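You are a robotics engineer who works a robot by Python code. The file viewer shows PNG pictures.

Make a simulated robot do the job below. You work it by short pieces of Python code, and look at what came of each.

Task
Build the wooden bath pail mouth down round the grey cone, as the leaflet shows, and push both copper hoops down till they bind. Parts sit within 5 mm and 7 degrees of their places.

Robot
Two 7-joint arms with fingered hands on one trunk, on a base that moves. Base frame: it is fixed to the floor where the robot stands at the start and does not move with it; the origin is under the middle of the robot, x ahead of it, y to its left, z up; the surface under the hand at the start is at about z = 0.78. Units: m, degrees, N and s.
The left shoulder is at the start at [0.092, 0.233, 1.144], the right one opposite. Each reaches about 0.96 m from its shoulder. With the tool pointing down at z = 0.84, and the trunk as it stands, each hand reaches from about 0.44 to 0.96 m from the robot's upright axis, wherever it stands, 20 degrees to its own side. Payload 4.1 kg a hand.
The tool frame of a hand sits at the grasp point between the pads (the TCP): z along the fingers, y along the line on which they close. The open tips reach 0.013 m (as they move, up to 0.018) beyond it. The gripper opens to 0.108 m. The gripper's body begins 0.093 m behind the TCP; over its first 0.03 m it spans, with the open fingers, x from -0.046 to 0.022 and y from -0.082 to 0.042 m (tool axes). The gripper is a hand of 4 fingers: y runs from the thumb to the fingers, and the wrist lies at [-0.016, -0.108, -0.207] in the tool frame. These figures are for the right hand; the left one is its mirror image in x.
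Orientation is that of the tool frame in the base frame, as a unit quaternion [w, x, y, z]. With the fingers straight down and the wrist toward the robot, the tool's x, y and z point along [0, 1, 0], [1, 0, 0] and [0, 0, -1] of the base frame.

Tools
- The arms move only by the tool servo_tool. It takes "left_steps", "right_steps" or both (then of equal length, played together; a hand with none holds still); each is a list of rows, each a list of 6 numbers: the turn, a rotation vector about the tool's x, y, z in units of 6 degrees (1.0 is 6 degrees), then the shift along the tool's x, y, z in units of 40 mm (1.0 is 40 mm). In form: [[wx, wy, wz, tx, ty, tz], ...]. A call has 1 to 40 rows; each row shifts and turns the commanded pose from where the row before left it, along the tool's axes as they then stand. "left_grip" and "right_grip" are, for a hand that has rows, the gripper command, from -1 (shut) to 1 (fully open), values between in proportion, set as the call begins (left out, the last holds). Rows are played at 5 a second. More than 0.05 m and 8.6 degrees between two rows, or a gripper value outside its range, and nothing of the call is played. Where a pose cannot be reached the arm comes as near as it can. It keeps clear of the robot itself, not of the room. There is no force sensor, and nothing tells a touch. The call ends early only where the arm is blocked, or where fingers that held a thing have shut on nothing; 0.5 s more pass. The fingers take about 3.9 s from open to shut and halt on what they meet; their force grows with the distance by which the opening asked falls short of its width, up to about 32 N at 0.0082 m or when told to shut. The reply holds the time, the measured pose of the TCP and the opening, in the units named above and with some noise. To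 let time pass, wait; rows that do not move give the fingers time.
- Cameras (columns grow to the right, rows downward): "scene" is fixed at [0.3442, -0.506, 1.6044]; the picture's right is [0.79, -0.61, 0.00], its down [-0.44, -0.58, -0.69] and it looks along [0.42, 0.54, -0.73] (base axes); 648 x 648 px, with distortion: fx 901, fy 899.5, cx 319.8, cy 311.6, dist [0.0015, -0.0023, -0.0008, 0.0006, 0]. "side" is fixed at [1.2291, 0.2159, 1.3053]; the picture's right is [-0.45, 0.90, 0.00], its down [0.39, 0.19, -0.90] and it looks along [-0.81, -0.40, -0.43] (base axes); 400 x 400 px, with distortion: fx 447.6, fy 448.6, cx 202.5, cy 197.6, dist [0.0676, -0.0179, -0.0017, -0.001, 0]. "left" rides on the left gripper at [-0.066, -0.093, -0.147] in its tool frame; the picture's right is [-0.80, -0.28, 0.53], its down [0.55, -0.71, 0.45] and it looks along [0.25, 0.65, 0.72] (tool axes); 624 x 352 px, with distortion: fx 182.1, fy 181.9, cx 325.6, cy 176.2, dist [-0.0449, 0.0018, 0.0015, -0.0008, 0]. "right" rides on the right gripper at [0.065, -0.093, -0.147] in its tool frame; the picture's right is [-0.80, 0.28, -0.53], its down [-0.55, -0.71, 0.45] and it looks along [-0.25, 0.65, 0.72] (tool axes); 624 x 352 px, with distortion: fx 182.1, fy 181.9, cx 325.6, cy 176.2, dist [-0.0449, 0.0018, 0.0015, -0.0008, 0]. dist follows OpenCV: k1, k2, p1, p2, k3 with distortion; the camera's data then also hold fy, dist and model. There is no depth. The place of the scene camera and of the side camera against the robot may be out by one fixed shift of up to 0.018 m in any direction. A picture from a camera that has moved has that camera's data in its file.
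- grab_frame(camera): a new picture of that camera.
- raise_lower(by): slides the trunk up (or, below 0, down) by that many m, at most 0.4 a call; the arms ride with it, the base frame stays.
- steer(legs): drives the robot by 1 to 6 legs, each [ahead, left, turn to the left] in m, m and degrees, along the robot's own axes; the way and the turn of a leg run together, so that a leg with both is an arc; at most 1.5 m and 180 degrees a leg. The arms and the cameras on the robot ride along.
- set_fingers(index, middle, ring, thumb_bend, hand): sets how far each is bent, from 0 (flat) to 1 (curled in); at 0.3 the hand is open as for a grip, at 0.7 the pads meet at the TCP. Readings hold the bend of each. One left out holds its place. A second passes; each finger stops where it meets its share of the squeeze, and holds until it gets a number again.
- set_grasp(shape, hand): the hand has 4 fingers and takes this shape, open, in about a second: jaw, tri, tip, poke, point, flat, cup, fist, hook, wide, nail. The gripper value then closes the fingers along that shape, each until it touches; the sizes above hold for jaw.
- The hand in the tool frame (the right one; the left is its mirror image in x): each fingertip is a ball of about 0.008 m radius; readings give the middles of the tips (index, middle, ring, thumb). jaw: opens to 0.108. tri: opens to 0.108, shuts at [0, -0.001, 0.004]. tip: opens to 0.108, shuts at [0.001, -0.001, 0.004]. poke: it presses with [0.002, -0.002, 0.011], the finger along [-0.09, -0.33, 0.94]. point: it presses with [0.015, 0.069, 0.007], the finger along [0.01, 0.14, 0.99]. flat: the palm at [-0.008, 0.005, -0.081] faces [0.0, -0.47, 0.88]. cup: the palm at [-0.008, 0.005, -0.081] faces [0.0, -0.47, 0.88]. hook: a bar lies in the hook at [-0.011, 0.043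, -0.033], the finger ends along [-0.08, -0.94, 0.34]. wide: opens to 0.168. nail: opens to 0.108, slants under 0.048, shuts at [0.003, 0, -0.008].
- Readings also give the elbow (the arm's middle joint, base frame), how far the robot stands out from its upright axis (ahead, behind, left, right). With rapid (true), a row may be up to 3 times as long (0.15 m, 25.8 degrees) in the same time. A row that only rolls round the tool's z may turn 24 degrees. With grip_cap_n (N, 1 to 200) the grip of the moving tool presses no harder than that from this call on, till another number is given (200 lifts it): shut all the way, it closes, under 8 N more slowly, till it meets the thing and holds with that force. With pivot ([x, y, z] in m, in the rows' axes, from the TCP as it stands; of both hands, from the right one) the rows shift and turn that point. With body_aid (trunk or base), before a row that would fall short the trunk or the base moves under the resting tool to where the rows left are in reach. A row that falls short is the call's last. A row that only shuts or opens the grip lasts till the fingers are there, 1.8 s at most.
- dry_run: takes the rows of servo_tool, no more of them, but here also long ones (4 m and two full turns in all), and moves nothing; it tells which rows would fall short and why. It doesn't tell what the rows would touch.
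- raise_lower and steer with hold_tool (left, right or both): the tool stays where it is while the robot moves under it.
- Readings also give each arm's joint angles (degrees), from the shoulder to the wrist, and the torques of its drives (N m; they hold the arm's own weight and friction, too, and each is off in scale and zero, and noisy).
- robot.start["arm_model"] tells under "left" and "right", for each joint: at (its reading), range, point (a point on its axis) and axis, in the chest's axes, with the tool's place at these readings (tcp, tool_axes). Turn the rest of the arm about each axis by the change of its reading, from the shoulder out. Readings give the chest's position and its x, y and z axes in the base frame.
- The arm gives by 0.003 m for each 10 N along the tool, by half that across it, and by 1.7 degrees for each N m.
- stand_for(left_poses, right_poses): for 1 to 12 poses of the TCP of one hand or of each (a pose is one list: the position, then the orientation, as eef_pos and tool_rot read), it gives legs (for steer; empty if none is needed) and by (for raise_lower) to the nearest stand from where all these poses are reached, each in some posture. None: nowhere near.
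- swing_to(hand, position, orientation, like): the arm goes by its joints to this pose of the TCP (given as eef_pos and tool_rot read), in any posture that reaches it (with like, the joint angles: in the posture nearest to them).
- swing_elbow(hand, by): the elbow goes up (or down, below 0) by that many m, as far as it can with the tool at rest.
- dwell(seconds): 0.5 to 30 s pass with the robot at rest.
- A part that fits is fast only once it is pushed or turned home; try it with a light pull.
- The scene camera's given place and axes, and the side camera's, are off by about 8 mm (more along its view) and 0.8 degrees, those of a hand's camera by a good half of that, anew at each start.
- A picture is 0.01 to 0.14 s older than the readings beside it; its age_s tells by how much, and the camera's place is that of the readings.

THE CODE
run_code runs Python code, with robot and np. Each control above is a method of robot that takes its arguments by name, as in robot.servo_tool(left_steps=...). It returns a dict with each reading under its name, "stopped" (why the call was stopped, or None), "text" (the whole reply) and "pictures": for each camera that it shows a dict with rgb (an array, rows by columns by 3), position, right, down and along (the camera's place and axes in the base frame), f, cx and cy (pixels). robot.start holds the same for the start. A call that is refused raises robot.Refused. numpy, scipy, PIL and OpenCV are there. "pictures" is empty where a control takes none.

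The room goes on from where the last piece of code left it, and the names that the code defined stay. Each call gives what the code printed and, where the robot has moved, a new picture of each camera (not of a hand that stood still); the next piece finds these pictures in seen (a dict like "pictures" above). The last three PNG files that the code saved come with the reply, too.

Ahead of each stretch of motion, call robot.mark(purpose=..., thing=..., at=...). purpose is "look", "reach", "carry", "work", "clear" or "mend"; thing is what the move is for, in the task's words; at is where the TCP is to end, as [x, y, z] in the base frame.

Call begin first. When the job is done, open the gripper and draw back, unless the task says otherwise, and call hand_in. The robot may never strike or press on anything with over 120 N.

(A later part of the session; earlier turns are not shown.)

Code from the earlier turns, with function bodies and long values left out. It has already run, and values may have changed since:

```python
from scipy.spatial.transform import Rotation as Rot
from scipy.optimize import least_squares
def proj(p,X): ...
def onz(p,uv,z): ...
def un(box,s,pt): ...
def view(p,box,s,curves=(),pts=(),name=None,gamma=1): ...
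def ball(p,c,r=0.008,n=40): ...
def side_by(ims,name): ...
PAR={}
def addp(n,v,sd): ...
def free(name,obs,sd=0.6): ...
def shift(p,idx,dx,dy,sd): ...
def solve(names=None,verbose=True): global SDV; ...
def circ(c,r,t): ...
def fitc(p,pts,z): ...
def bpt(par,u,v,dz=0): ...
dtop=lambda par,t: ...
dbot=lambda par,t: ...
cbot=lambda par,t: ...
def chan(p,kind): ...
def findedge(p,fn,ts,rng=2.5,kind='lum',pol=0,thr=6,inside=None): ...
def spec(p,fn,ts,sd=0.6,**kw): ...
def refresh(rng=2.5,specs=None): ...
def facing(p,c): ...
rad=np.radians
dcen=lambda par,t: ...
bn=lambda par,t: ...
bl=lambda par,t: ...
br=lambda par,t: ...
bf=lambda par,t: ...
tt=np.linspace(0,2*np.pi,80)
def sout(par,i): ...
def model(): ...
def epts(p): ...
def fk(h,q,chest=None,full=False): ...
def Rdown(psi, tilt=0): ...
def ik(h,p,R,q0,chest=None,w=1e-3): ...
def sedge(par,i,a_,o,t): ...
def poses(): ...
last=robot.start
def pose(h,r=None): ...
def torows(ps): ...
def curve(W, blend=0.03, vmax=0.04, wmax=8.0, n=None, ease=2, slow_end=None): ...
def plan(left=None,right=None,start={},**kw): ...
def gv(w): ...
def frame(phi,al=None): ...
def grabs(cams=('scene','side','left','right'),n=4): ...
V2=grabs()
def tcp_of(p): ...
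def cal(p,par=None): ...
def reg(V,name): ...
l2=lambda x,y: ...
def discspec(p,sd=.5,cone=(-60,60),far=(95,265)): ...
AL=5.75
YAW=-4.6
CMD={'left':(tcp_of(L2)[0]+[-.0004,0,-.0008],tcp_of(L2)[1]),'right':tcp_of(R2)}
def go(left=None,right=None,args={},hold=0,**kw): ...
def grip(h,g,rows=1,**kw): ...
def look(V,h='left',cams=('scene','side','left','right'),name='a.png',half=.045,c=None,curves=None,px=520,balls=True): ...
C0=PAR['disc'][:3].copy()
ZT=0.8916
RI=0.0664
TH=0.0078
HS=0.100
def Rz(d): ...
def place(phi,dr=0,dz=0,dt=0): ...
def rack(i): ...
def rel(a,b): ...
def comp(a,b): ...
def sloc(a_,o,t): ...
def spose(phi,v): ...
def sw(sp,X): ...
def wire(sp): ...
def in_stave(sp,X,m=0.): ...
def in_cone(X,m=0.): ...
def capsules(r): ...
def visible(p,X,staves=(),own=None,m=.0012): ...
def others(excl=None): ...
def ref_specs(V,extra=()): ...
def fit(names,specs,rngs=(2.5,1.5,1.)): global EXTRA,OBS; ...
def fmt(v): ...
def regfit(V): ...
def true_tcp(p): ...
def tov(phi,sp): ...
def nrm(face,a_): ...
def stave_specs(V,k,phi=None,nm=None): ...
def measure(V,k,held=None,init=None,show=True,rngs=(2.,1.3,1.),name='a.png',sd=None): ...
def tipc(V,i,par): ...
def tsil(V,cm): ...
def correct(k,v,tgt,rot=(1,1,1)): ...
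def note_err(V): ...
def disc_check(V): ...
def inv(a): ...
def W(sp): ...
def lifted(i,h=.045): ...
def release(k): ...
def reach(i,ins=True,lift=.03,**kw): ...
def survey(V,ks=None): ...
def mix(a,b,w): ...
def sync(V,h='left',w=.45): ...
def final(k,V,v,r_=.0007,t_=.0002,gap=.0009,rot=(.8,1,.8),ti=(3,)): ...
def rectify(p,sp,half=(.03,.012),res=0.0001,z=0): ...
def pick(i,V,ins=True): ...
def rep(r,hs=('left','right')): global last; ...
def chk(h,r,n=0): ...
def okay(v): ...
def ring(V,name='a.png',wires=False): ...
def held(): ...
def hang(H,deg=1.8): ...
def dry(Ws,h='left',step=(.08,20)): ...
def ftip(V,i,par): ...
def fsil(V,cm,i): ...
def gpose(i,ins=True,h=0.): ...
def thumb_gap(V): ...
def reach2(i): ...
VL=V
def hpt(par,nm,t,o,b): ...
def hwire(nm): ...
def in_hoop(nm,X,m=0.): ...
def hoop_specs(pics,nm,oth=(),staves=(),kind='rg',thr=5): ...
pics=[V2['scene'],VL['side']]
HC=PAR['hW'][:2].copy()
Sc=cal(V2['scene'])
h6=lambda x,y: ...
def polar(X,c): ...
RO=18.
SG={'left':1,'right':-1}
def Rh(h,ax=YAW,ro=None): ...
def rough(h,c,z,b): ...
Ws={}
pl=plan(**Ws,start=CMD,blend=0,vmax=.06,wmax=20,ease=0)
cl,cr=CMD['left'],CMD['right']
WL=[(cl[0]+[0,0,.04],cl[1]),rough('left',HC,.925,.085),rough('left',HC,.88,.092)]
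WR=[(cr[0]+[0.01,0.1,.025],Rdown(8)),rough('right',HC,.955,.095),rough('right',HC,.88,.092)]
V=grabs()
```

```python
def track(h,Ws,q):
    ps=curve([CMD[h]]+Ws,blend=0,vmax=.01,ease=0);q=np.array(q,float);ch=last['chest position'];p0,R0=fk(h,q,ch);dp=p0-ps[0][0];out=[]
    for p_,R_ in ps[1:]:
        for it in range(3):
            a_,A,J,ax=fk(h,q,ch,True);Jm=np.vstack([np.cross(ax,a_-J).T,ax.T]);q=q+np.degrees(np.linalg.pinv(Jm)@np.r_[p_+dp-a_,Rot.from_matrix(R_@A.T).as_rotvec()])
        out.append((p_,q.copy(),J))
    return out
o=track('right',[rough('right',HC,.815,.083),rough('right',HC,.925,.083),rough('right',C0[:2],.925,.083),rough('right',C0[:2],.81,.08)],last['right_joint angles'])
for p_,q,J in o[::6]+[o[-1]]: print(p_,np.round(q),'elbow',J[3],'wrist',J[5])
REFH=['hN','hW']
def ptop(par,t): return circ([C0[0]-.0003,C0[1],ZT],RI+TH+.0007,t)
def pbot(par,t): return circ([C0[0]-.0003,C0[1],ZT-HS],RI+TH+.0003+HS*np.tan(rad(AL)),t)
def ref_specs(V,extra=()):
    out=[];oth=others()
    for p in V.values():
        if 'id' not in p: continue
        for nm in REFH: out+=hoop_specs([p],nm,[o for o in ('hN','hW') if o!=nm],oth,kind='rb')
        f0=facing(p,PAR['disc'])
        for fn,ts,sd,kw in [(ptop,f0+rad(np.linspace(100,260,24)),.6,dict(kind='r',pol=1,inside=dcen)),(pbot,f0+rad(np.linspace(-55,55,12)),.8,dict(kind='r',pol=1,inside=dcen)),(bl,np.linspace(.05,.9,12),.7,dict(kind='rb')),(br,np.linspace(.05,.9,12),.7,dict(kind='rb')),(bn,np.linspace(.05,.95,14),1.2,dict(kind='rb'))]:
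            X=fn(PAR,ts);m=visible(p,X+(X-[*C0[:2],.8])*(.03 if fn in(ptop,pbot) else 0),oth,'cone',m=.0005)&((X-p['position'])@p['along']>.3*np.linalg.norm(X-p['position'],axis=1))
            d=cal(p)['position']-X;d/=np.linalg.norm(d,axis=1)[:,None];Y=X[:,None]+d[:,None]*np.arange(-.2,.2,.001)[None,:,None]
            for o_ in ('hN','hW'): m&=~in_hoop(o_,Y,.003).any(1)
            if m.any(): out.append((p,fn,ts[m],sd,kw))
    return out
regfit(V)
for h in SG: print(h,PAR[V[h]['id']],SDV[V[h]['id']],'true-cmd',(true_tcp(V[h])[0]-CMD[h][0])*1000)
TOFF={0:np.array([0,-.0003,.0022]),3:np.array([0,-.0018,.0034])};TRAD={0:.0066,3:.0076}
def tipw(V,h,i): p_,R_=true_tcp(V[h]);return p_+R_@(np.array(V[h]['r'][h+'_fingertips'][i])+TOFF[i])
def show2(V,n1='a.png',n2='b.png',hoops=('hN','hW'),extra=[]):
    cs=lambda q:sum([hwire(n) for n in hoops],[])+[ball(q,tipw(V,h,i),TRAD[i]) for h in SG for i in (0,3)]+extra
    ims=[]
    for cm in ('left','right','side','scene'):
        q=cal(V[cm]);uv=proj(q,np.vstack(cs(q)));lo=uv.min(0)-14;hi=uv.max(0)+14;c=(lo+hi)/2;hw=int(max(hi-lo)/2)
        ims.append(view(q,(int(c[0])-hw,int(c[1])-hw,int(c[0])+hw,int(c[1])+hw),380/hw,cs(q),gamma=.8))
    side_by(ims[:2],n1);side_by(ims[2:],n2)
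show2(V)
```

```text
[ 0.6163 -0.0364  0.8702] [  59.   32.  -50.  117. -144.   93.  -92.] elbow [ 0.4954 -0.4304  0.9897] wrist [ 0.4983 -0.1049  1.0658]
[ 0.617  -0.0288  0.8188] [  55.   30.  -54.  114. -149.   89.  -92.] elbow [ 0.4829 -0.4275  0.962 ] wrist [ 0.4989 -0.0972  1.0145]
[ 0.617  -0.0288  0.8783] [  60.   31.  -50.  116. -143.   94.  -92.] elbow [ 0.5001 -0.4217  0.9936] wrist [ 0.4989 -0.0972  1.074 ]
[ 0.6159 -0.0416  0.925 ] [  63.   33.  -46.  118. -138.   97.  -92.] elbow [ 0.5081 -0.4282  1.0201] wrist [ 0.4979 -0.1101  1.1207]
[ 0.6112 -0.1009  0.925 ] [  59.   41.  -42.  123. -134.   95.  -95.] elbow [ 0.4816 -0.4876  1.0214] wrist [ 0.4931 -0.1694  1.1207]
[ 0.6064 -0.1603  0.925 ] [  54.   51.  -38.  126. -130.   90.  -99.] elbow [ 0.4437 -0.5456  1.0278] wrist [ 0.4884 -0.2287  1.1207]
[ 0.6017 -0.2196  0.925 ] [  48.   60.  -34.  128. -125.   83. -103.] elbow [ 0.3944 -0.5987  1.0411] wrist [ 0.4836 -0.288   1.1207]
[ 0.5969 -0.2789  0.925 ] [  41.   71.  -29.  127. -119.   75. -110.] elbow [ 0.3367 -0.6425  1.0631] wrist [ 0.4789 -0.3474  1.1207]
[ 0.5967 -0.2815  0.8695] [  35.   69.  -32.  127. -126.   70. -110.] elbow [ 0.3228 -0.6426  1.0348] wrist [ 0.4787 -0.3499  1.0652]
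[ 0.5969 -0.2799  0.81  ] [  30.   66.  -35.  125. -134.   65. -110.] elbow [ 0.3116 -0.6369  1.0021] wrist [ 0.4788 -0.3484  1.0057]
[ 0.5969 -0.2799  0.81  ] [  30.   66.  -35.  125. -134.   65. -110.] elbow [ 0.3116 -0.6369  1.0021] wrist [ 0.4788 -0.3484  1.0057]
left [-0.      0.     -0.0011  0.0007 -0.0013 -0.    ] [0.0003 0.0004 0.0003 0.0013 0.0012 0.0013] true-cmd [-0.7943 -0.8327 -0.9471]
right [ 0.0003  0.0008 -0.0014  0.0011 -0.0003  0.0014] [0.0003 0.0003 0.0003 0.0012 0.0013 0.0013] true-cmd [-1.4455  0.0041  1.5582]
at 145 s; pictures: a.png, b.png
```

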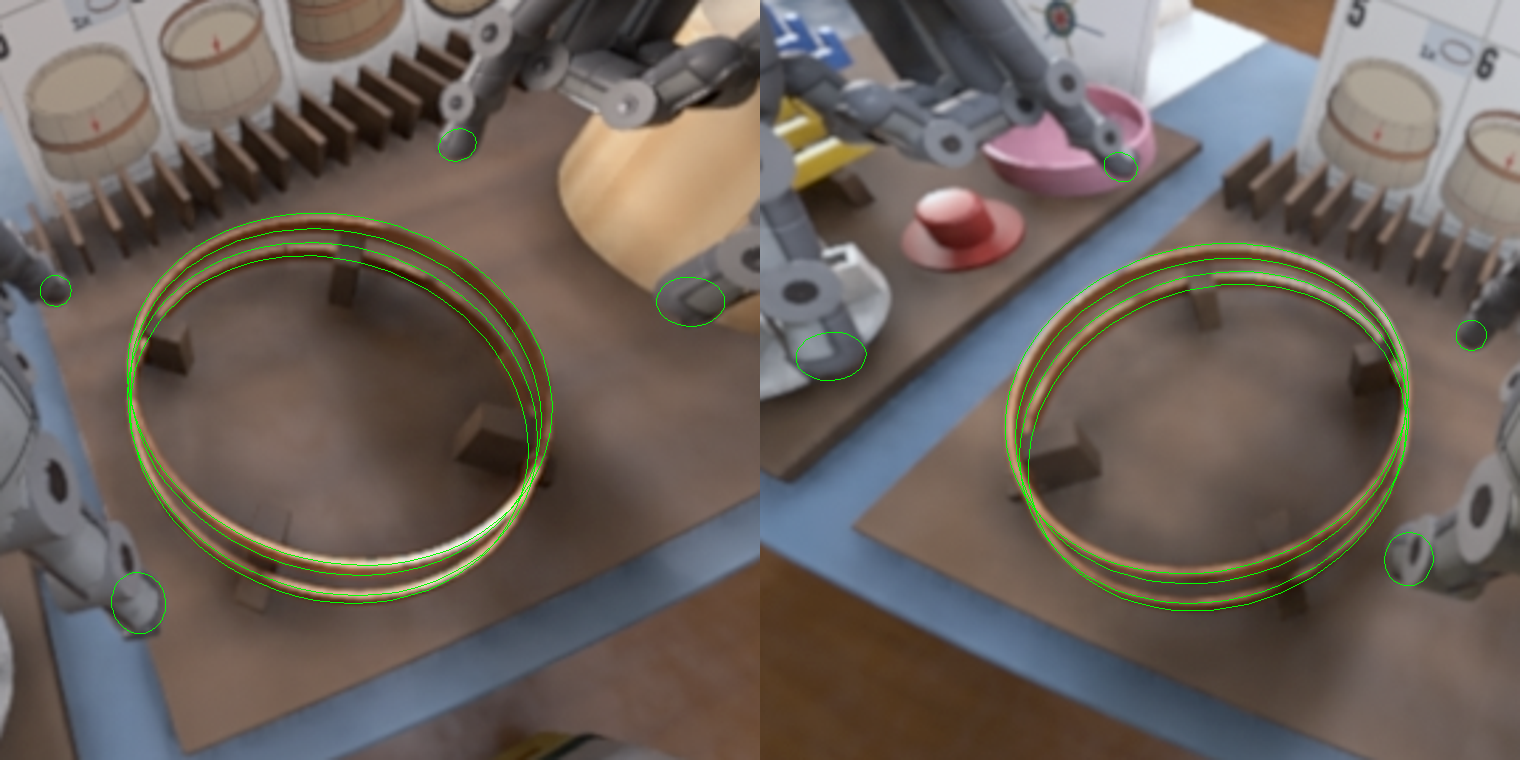

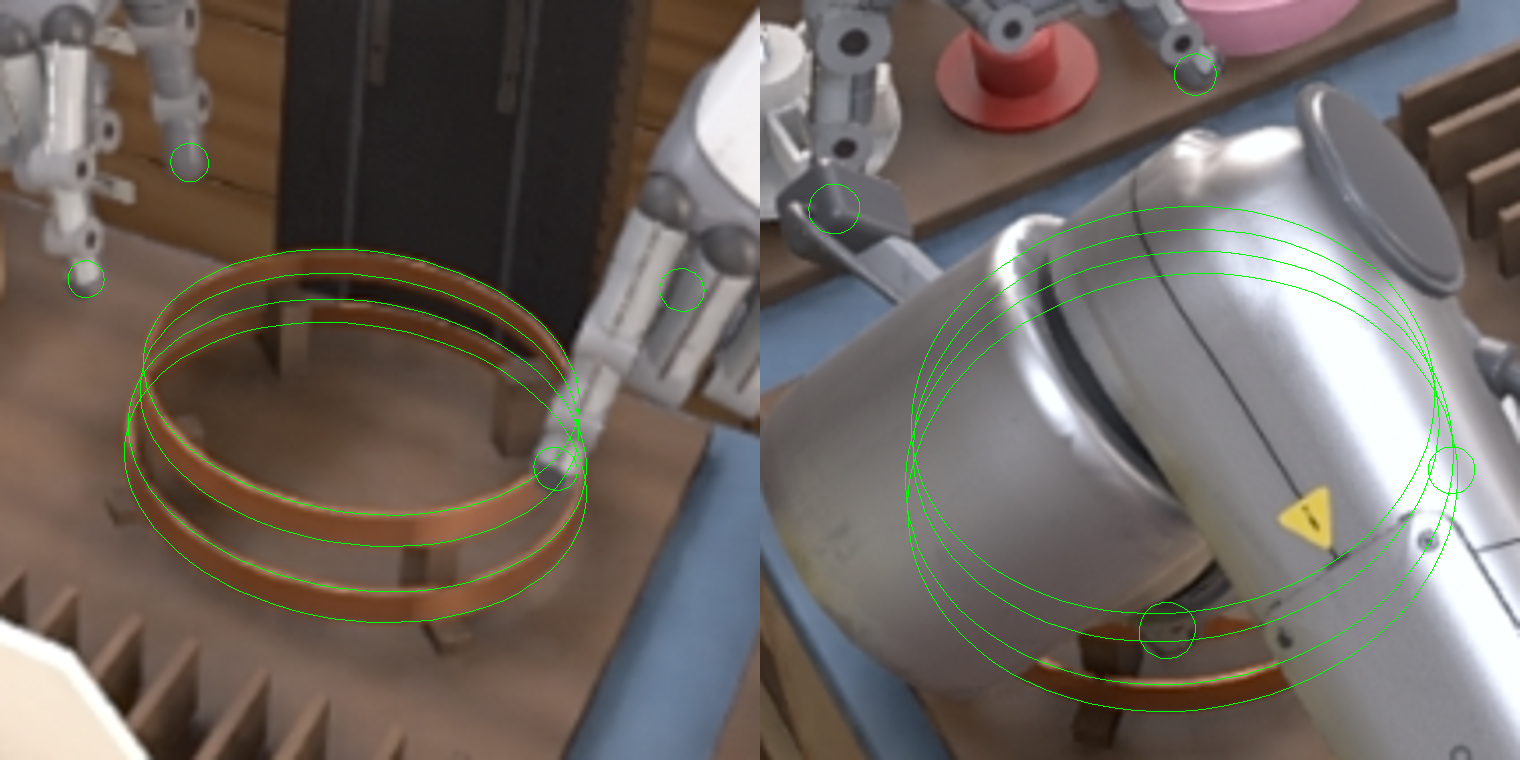

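```python
TIP={'right':{0:np.array([-.0002,.0456,.0054]),3:np.array([-.0052,-.0459,.003])}}
TIP['left']={i:t*[-1,1,1] for i,t in TIP['right'].items()}
def hpose(h,c,zc,R,gap,ax=YAW,tip=None):
    T_={i:(tip or TIP)[h][i]+TOFF[i] for i in (0,3)};A=Rz(ax)
    def mk(x): return np.array([*c,zc])+A@x[:3],A@Rot.from_rotvec([0,x[3],x[4]]).as_matrix()@Rh(h,0)
    def f(x):
        p_,R_=mk(x);B={i:A.T@(p_+R_@T_[i]-[*c,zc]) for i in T_}
        return [B[0][2],B[3][2],np.hypot(*B[0][:2])-R-TRAD[0]-gap,np.hypot(*B[3][:2])-R-TRAD[3]-gap,.1*(B[0][0]/np.hypot(*B[0][:2])+B[3][0]/np.hypot(*B[3][:2]))]
    return mk(least_squares(f,[0,SG[h]*.08,0,0,0],xtol=1e-12,ftol=1e-12,gtol=1e-14).x)
for h in SG: sync(V,h,.7)
rep(robot.swing_elbow(hand='right',by=0.09),['right']);print(last['right_elbow']);chk('right',last)
V_=grabs(('right',));regfit(V_);print((true_tcp(V_['right'])[0]-CMD['right'][0])*1000);sync(V_,'right',.7)
ZC=.8083;RW=.0845
g={h:hpose(h,HC,ZC,RW,.004) for h in SG};print({h:g[h][0] for h in g})
r=go(left=[hpose('left',HC,ZC+.035,RW,.006),g['left']],right=[hpose('right',HC,ZC+.035,RW,.005),g['right']],vmax=.014,args=dict(left_grip=gv(0.076)))
print(r['right_elbow'],r['left_fingertips'],r['right_fingertips'])
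V=grabs();regfit(V)
def tiprep(V,c,R,z0):
    for h in SG:
        print(h,'true-cmd',np.round((true_tcp(V[h])[0]-CMD[h][0])*1000,1),[('gap %.1f ang %.1f dz %.1f'%((polar(tipw(V,h,i),c)[0]-R-TRAD[i])*1000,polar(tipw(V,h,i),c)[1],(tipw(V,h,i)[2]-z0)*1000)) for i in (0,3)])
tiprep(V,HC,RW,PAR['hW'][2]);show2(V,hoops=['hW'])
```

```text
right [0.6163, -0.0383, 0.8816] w 0.0776 tipy [0.0459, -0.0041, -0.0079, -0.046] q [71, 38, -63, 117, -137, 85, -80] t 145.9
[0.517, -0.4438, 1.0716]
   right rows 0 err mm [ 1.1 -0.5  0.5] deg [ 0.  -0.3  0.1]
[-0.2362 -0.3478  0.2458]
{'left': array([0.6313, 0.1367, 0.8158]), 'right': array([ 0.6179, -0.029 ,  0.8158])}
left [0.6334, 0.1358, 0.8153] w 0.0768 tipy [0.046, -0.0037, -0.0077, -0.0454] q [69, 77, -102, 130, 18, -40, 111] t 147.8
right [0.6187, -0.0284, 0.8141] w 0.0776 tipy [0.0459, -0.0041, -0.0079, -0.046] q [67, 34, -68, 113, -144, 83, -77] t 147.8
   left rows 7 err mm [ 2.1 -0.9 -0.5] deg [-0.2 -0.  -0.2]
   right rows 7 err mm [ 0.8  0.6 -1.7] deg [-0.1  0.3 -0.1]
[0.5138, -0.4268, 1.0305] [[0.0004, 0.046, 0.0044], [0.0099, -0.0037, -0.051], [0.0273, -0.0077, -0.0596], [0.0052, -0.0454, 0.0029]] [[-0.0004, 0.0459, 0.0056], [-0.0101, -0.0041, -0.0513], [-0.0273, -0.0079, -0.0602], [-0.0054, -0.046, 0.0032]]
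left true-cmd [1.8 0.5 0.2] ['gap 5.9 ang 55.4 dz -3.2', 'gap 3.6 ang 113.1 dz -4.0']
right true-cmd [ 0.2  0.3 -1.9] ['gap 4.1 ang -65.2 dz -6.6', 'gap 3.8 ang -123.8 dz -6.2']
at 148 s; pictures: scene, right, left, side, a.png, b.png
```

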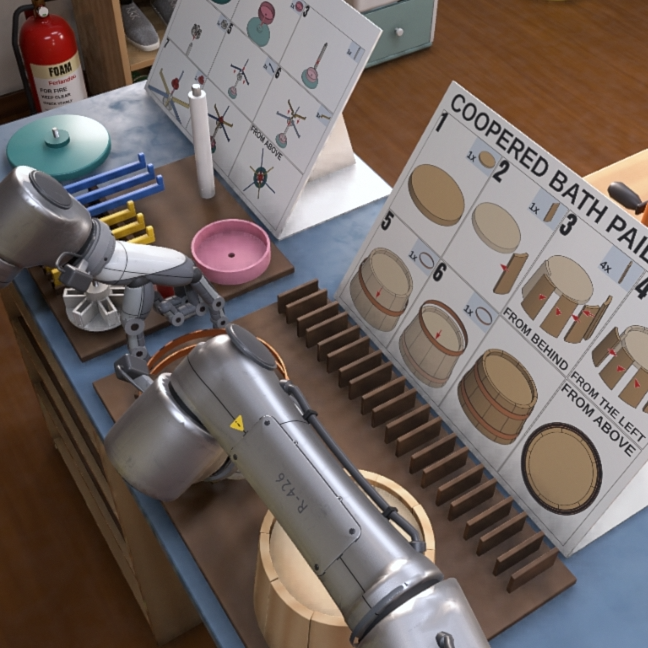

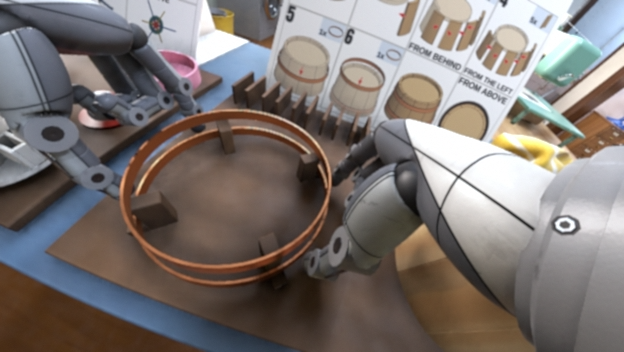

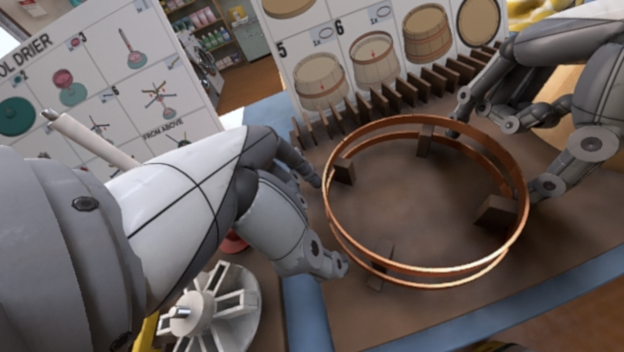

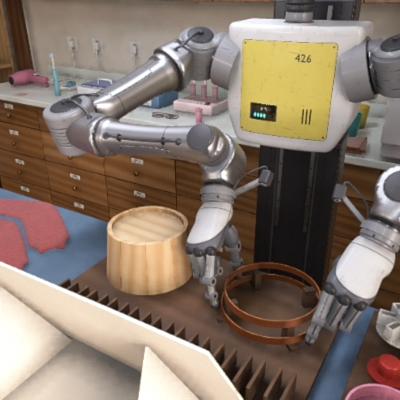

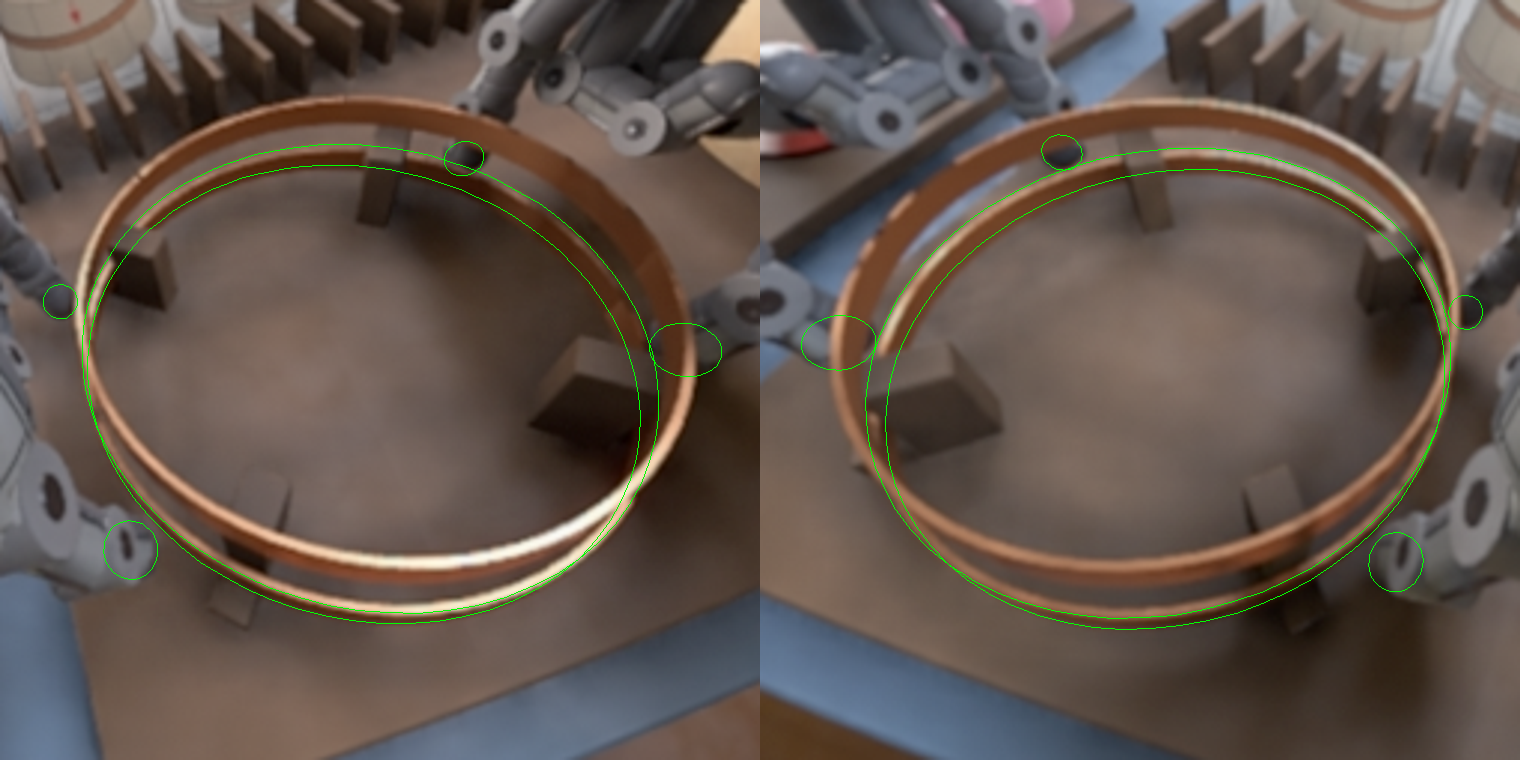

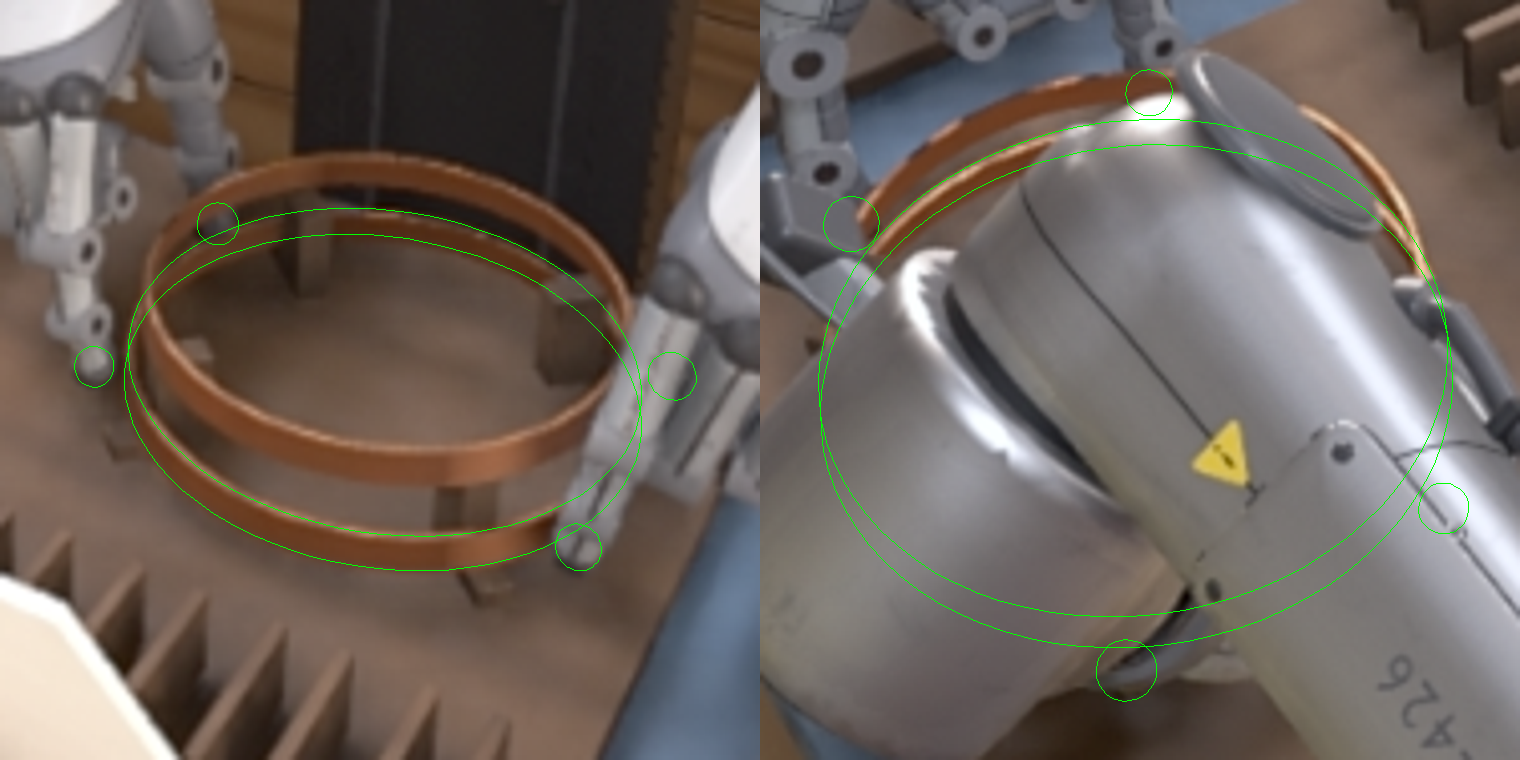

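```python
def wrench(h,r,rb):
    a_,A,J,ax=fk(h,r[h+'_joint angles'],r['chest position'],True);Jv=np.cross(ax,a_-J);dt=np.array(r[h+'_joint torques'])-np.array(rb[h+'_joint torques'])
    w=1/np.array([.6,.6,.4,.4,.15,.15,.15]);return np.round(np.linalg.lstsq(Jv*w[:,None],dt*w,rcond=None)[0],1)
for h in SG: sync(V,h,.55)
ZC=.8078;rb=last
r=go(**{h:[hpose(h,HC,ZC,RW,-.003)] for h in SG},vmax=.0025)
print(r['left_fingertips'],r['right_fingertips'],[wrench(h,r,rb) for h in SG])
REFH=['hN']
def hoopfit(V,nm,init=None,sd=(.003,.003,.003,.03,.03),rngs=(3,2,1.5)):
    addp(nm,PAR[nm] if init is None else init,sd)
    fit([nm],lambda:hoop_specs(list(V.values()),nm,[o for o in ('hN','hW') if o!=nm],others(),kind=HK),rngs)
    v=PAR[nm];print(nm,v[:3],'tilt deg',np.round(np.degrees(v[3:]),2),'from stand',np.round((v[:2]-HC)*1000,1),'from pail',np.round((v[:2]-C0[:2])*1000,1),{c:len(epts(p)) for c,p in V.items()});return v
HK='rb'
V=grabs();regfit(V);v=hoopfit(V,'hW');tiprep(V,v[:2],RW,v[2]);show2(V,hoops=['hW'])
```

```text
left [0.6317, 0.1306, 0.816] w 0.0759 tipy [0.0464, -0.0037, -0.0077, -0.0454] q [69, 76, -102, 130, 18, -41, 111] t 149.4
right [0.6185, -0.0224, 0.8146] w 0.0729 tipy [0.0433, -0.0037, -0.0079, -0.0446] q [67, 33, -68, 112, -144, 84, -77] t 149.4
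   left rows 6 err mm [1.1 2.  0.7] deg [-0.2 -0.  -0.2]
   right rows 6 err mm [-0.1 -1.5 -0.7] deg [ 0.   0.2 -0.1]
[[0.0006, 0.0464, 0.004], [0.0099, -0.0037, -0.051], [0.0273, -0.0077, -0.0596], [0.0052, -0.0454, 0.0029]] [[-0.0013, 0.0433, 0.0043], [-0.0106, -0.0037, -0.0533], [-0.0269, -0.0079, -0.0611], [-0.0045, -0.0446, 0.0034]] [array([-1. , -3.5,  0.4]), array([0. , 3.7, 0.8])]
hW [0.6251 0.0549 0.8124] tilt deg [0.07 0.08] from stand [1.5 1. ] from pail [ 21.9 255.1] {'scene': 5, 'side': 53, 'left': 37, 'right': 32}
left true-cmd [0.6 2.6 1.3] ['gap -1.3 ang 54.6 dz -2.2', 'gap -1.2 ang 116.9 dz -3.3']
right true-cmd [ 0.  -1.7 -0.7] ['gap -1.3 ang -66.3 dz -4.7', 'gap -1.3 ang -125.6 dz -5.3']
at 149 s; pictures: scene, right, left, side, a.png, b.png
```

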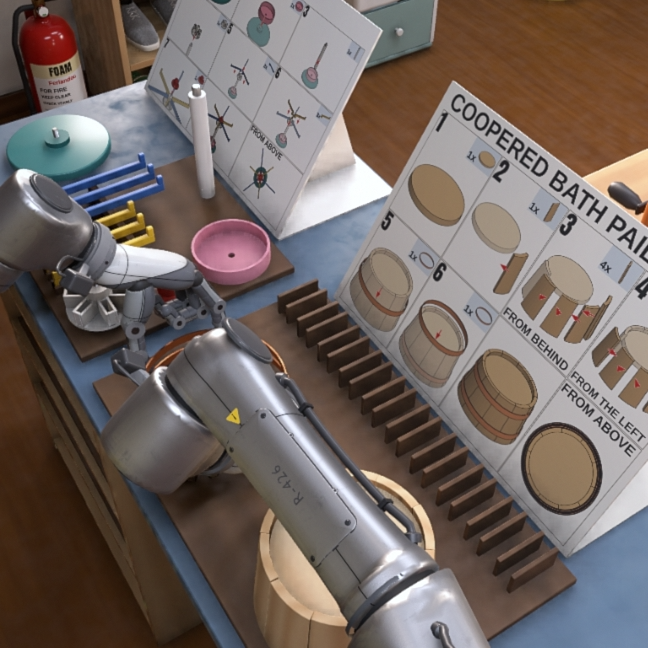

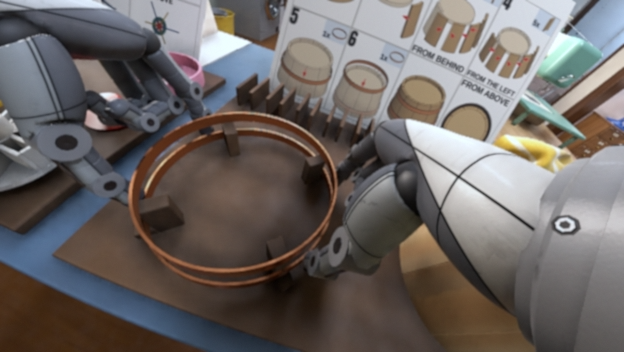

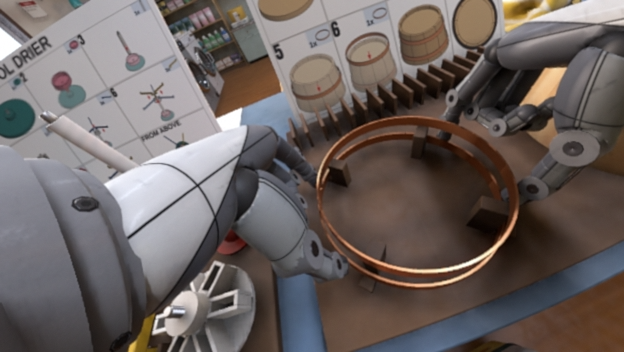

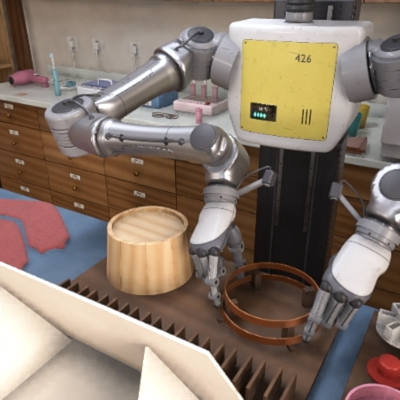

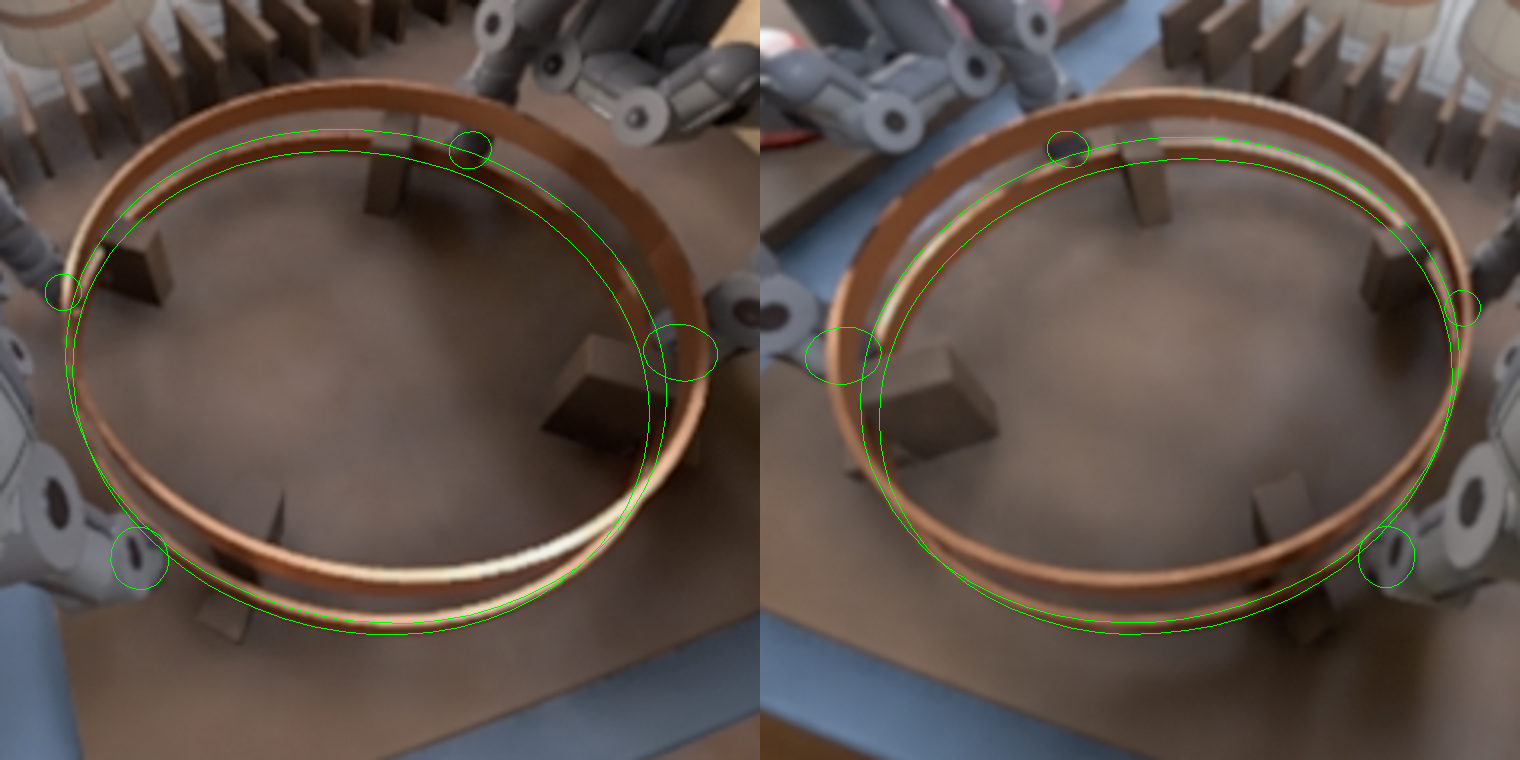

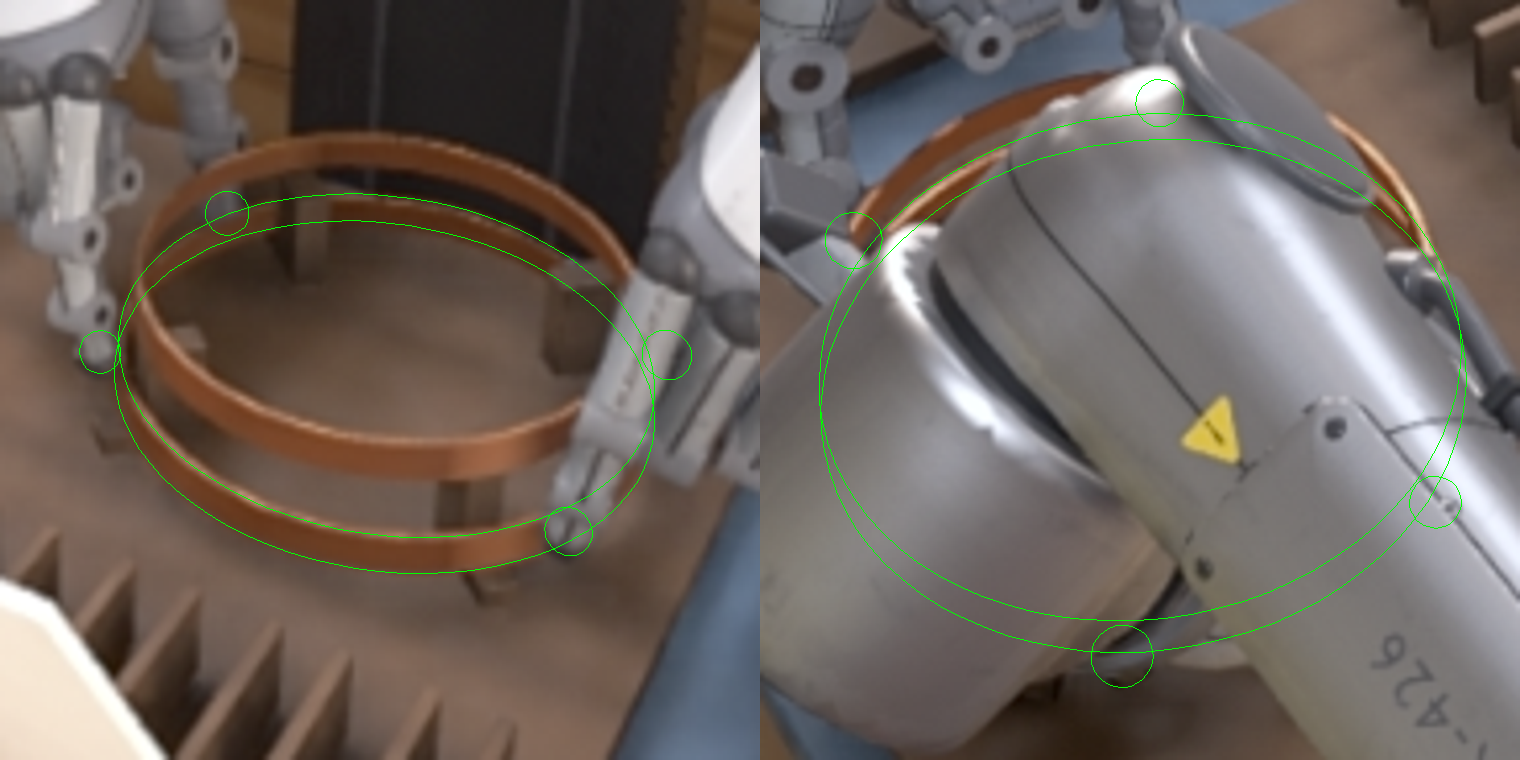

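```python
def both(d,sq=0.,dl=(0,0,0),dr=(0,0,0),base=None,ax=YAW):
    base=base or CMD
    return {h:(base[h][0]+np.array(d)+np.array(dl if h=='left' else dr)-Rz(ax)@[0,SG[h]*sq,0],base[h][1]) for h in SG}
def go2(*steps,**kw): return go(**{h:[s[h] for s in steps] for h in SG},**kw)
def state(nm,dz,R,d=(0,0),show=True):
    global V
    print(last['left_fingertips'][::3],last['right_fingertips'][::3],[wrench(h,last,rb) for h in SG])
    PAR[nm]=PAR[nm]+[d[0],d[1],dz,0,0];V=grabs();regfit(V);v=hoopfit(V,nm);tiprep(V,v[:2],R,v[2])
    if show: show2(V,hoops=[nm])
    return v
robot.mark(purpose='carry',thing='wide copper hoop',at=[float(x) for x in hpose('left',C0[:2],.813,RW,0)[0]])
r=go2(both([-.0006,-.0004,0],.0018,dl=[0,0,-.0012]),both([-.0013,-.0009,.011],.0018,dl=[0,0,-.0012]),vmax=.003,blend=0)
v=state('hW',.010,RW,(-.0013,-.0009))
```

```text
left [0.6307, 0.1297, 0.8247] w 0.0733 tipy [0.0464, -0.0032, -0.0069, -0.0441] q [70, 77, -101, 131, 19, -42, 111] t 151.3
right [0.6172, -0.0229, 0.8244] w 0.0705 tipy [0.0446, -0.0037, -0.0072, -0.0441] q [68, 33, -67, 113, -144, 84, -77] t 151.3
   left rows 7 err mm [ 1.5  3.8 -0.4] deg [ 0.2 -0.2 -0.1]
   right rows 7 err mm [-0.2 -2.9 -1.9] deg [-0.2  0.  -0.3]
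[[0.0006, 0.0464, 0.004], [0.0048, -0.0441, 0.0032]] [[-0.0019, 0.0446, 0.004], [-0.0046, -0.0441, 0.0035]] [array([  4.3, -10.9,  -3.3]), array([0.3, 8.2, 1.2])]
hW [0.6262 0.0543 0.8223] tilt deg [-0.1   0.01] from stand [2.6 0.4] from pail [ 22.9 254.5] {'scene': 0, 'side': 42, 'left': 19, 'right': 21}
left true-cmd [1.  3.7 0.4] ['gap -3.2 ang 55.4 dz -3.1', 'gap -2.2 ang 117.8 dz -4.5']
right true-cmd [-0.6 -2.2 -1.3] ['gap -2.0 ang -67.2 dz -4.1', 'gap -0.6 ang -127.2 dz -5.0']
at 151 s; pictures: scene, right, left, side, a.png, b.png
```

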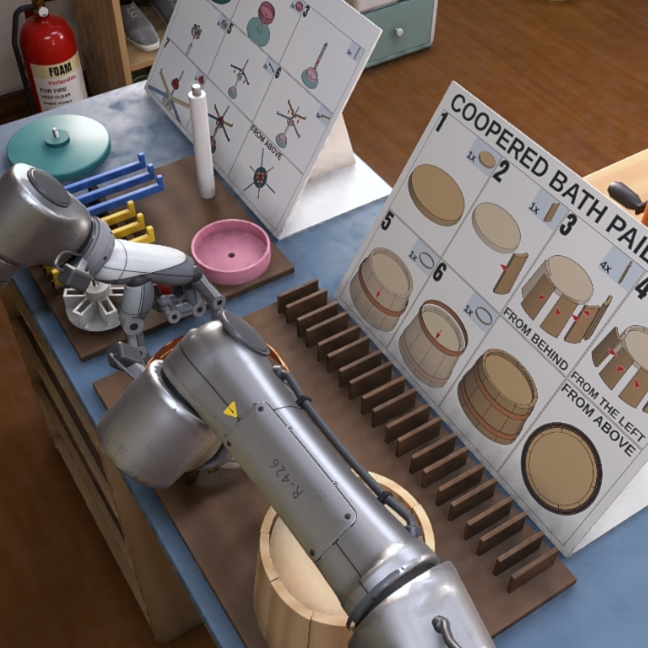

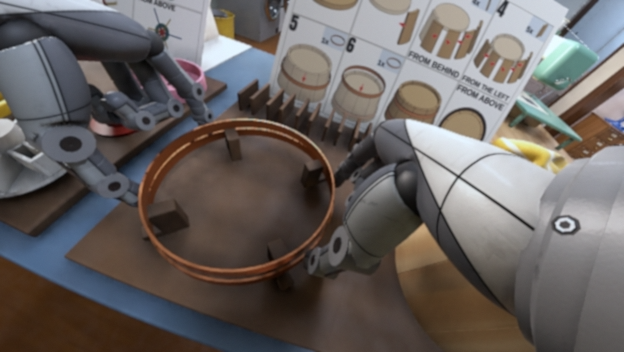

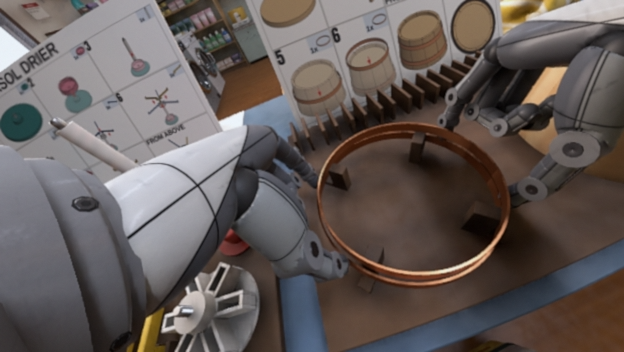

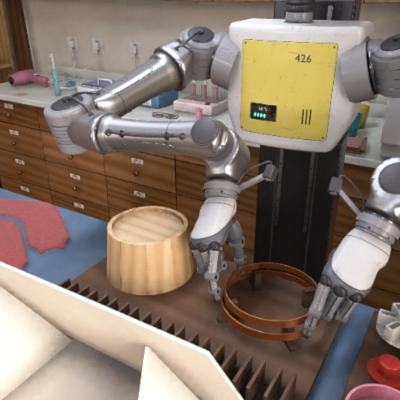

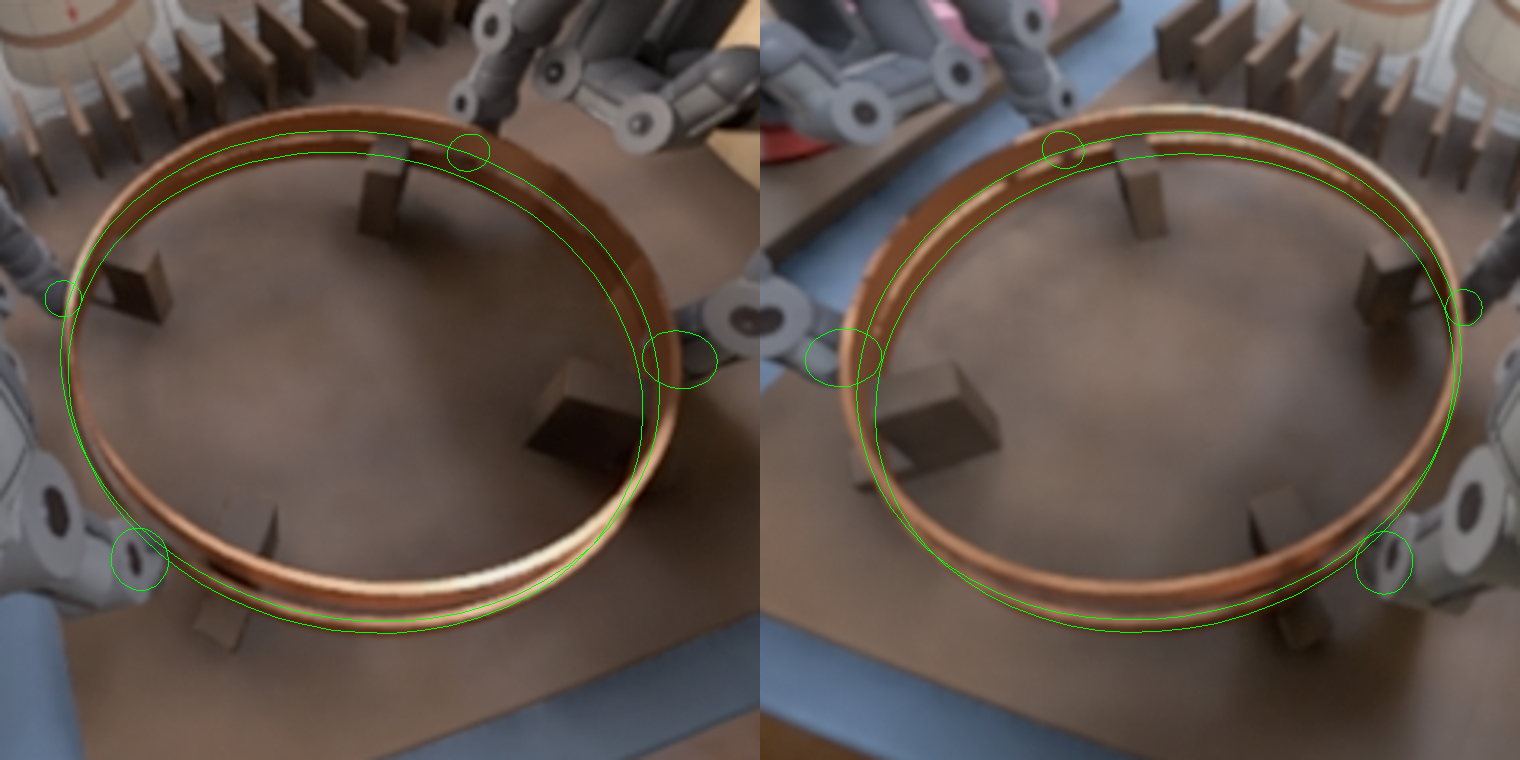

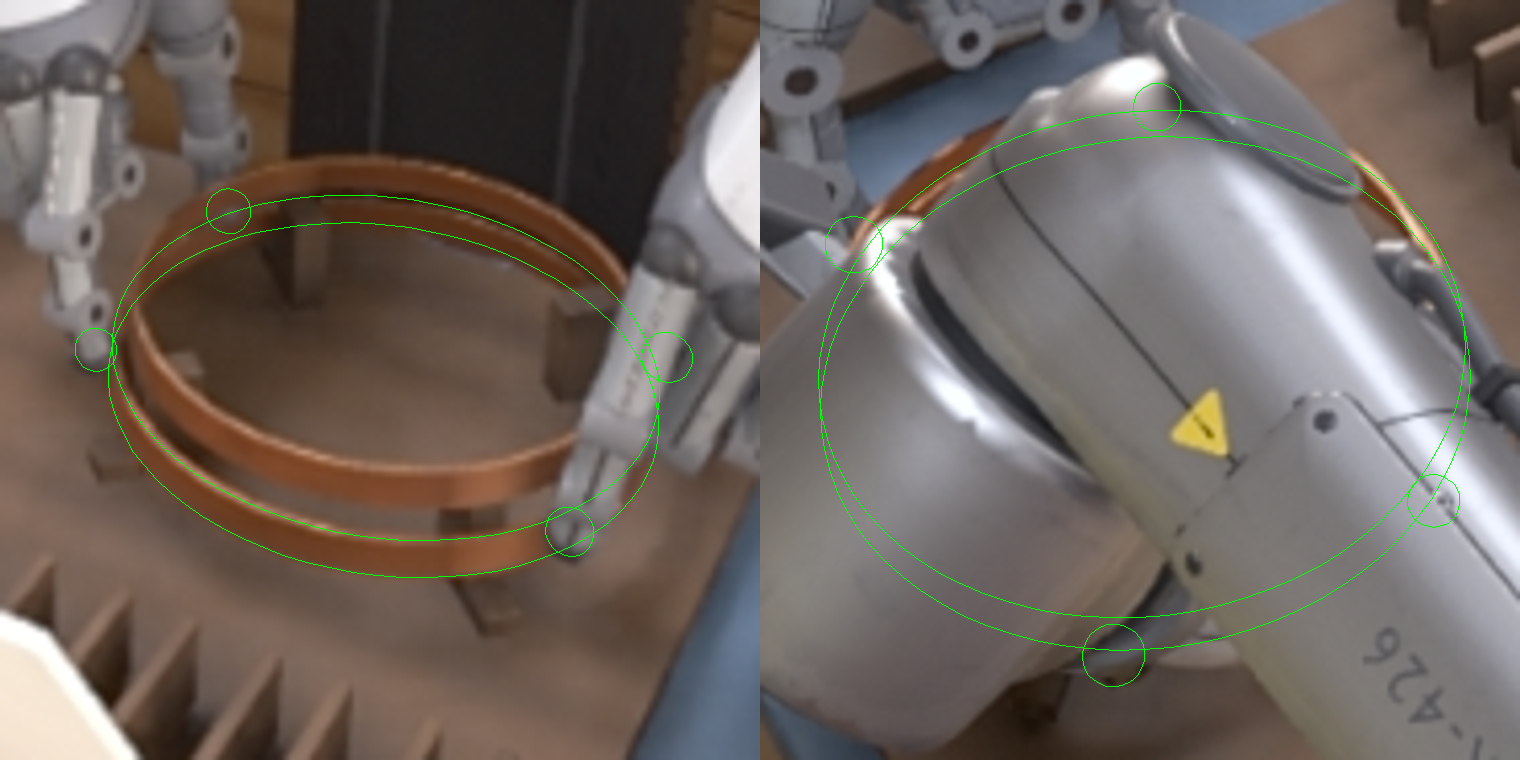

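```python
def rim(nm): return [hpt(PAR,nm,tt,.5,0)]
def dots(q,nm): return proj(q,hpt(PAR,nm,np.linspace(0,6.283,60),.5,0))
side_by([view(cal(V['left']),(308,110,520,300),4,pts=np.vstack([dots(cal(V['left']),n) for n in ('hN','hW')]),gamma=.6),view(cal(V['right']),(130,110,345,300),4,pts=np.vstack([dots(cal(V['right']),n) for n in ('hN','hW')]),gamma=.6)],'a.png')
view(cal(V['side']),(210,250,335,360),8,hwire('hN')+hwire('hW'),epts(V['side']),'b.png',gamma=.6)
```

```text
at 151 s; pictures: a.png, b.png
```

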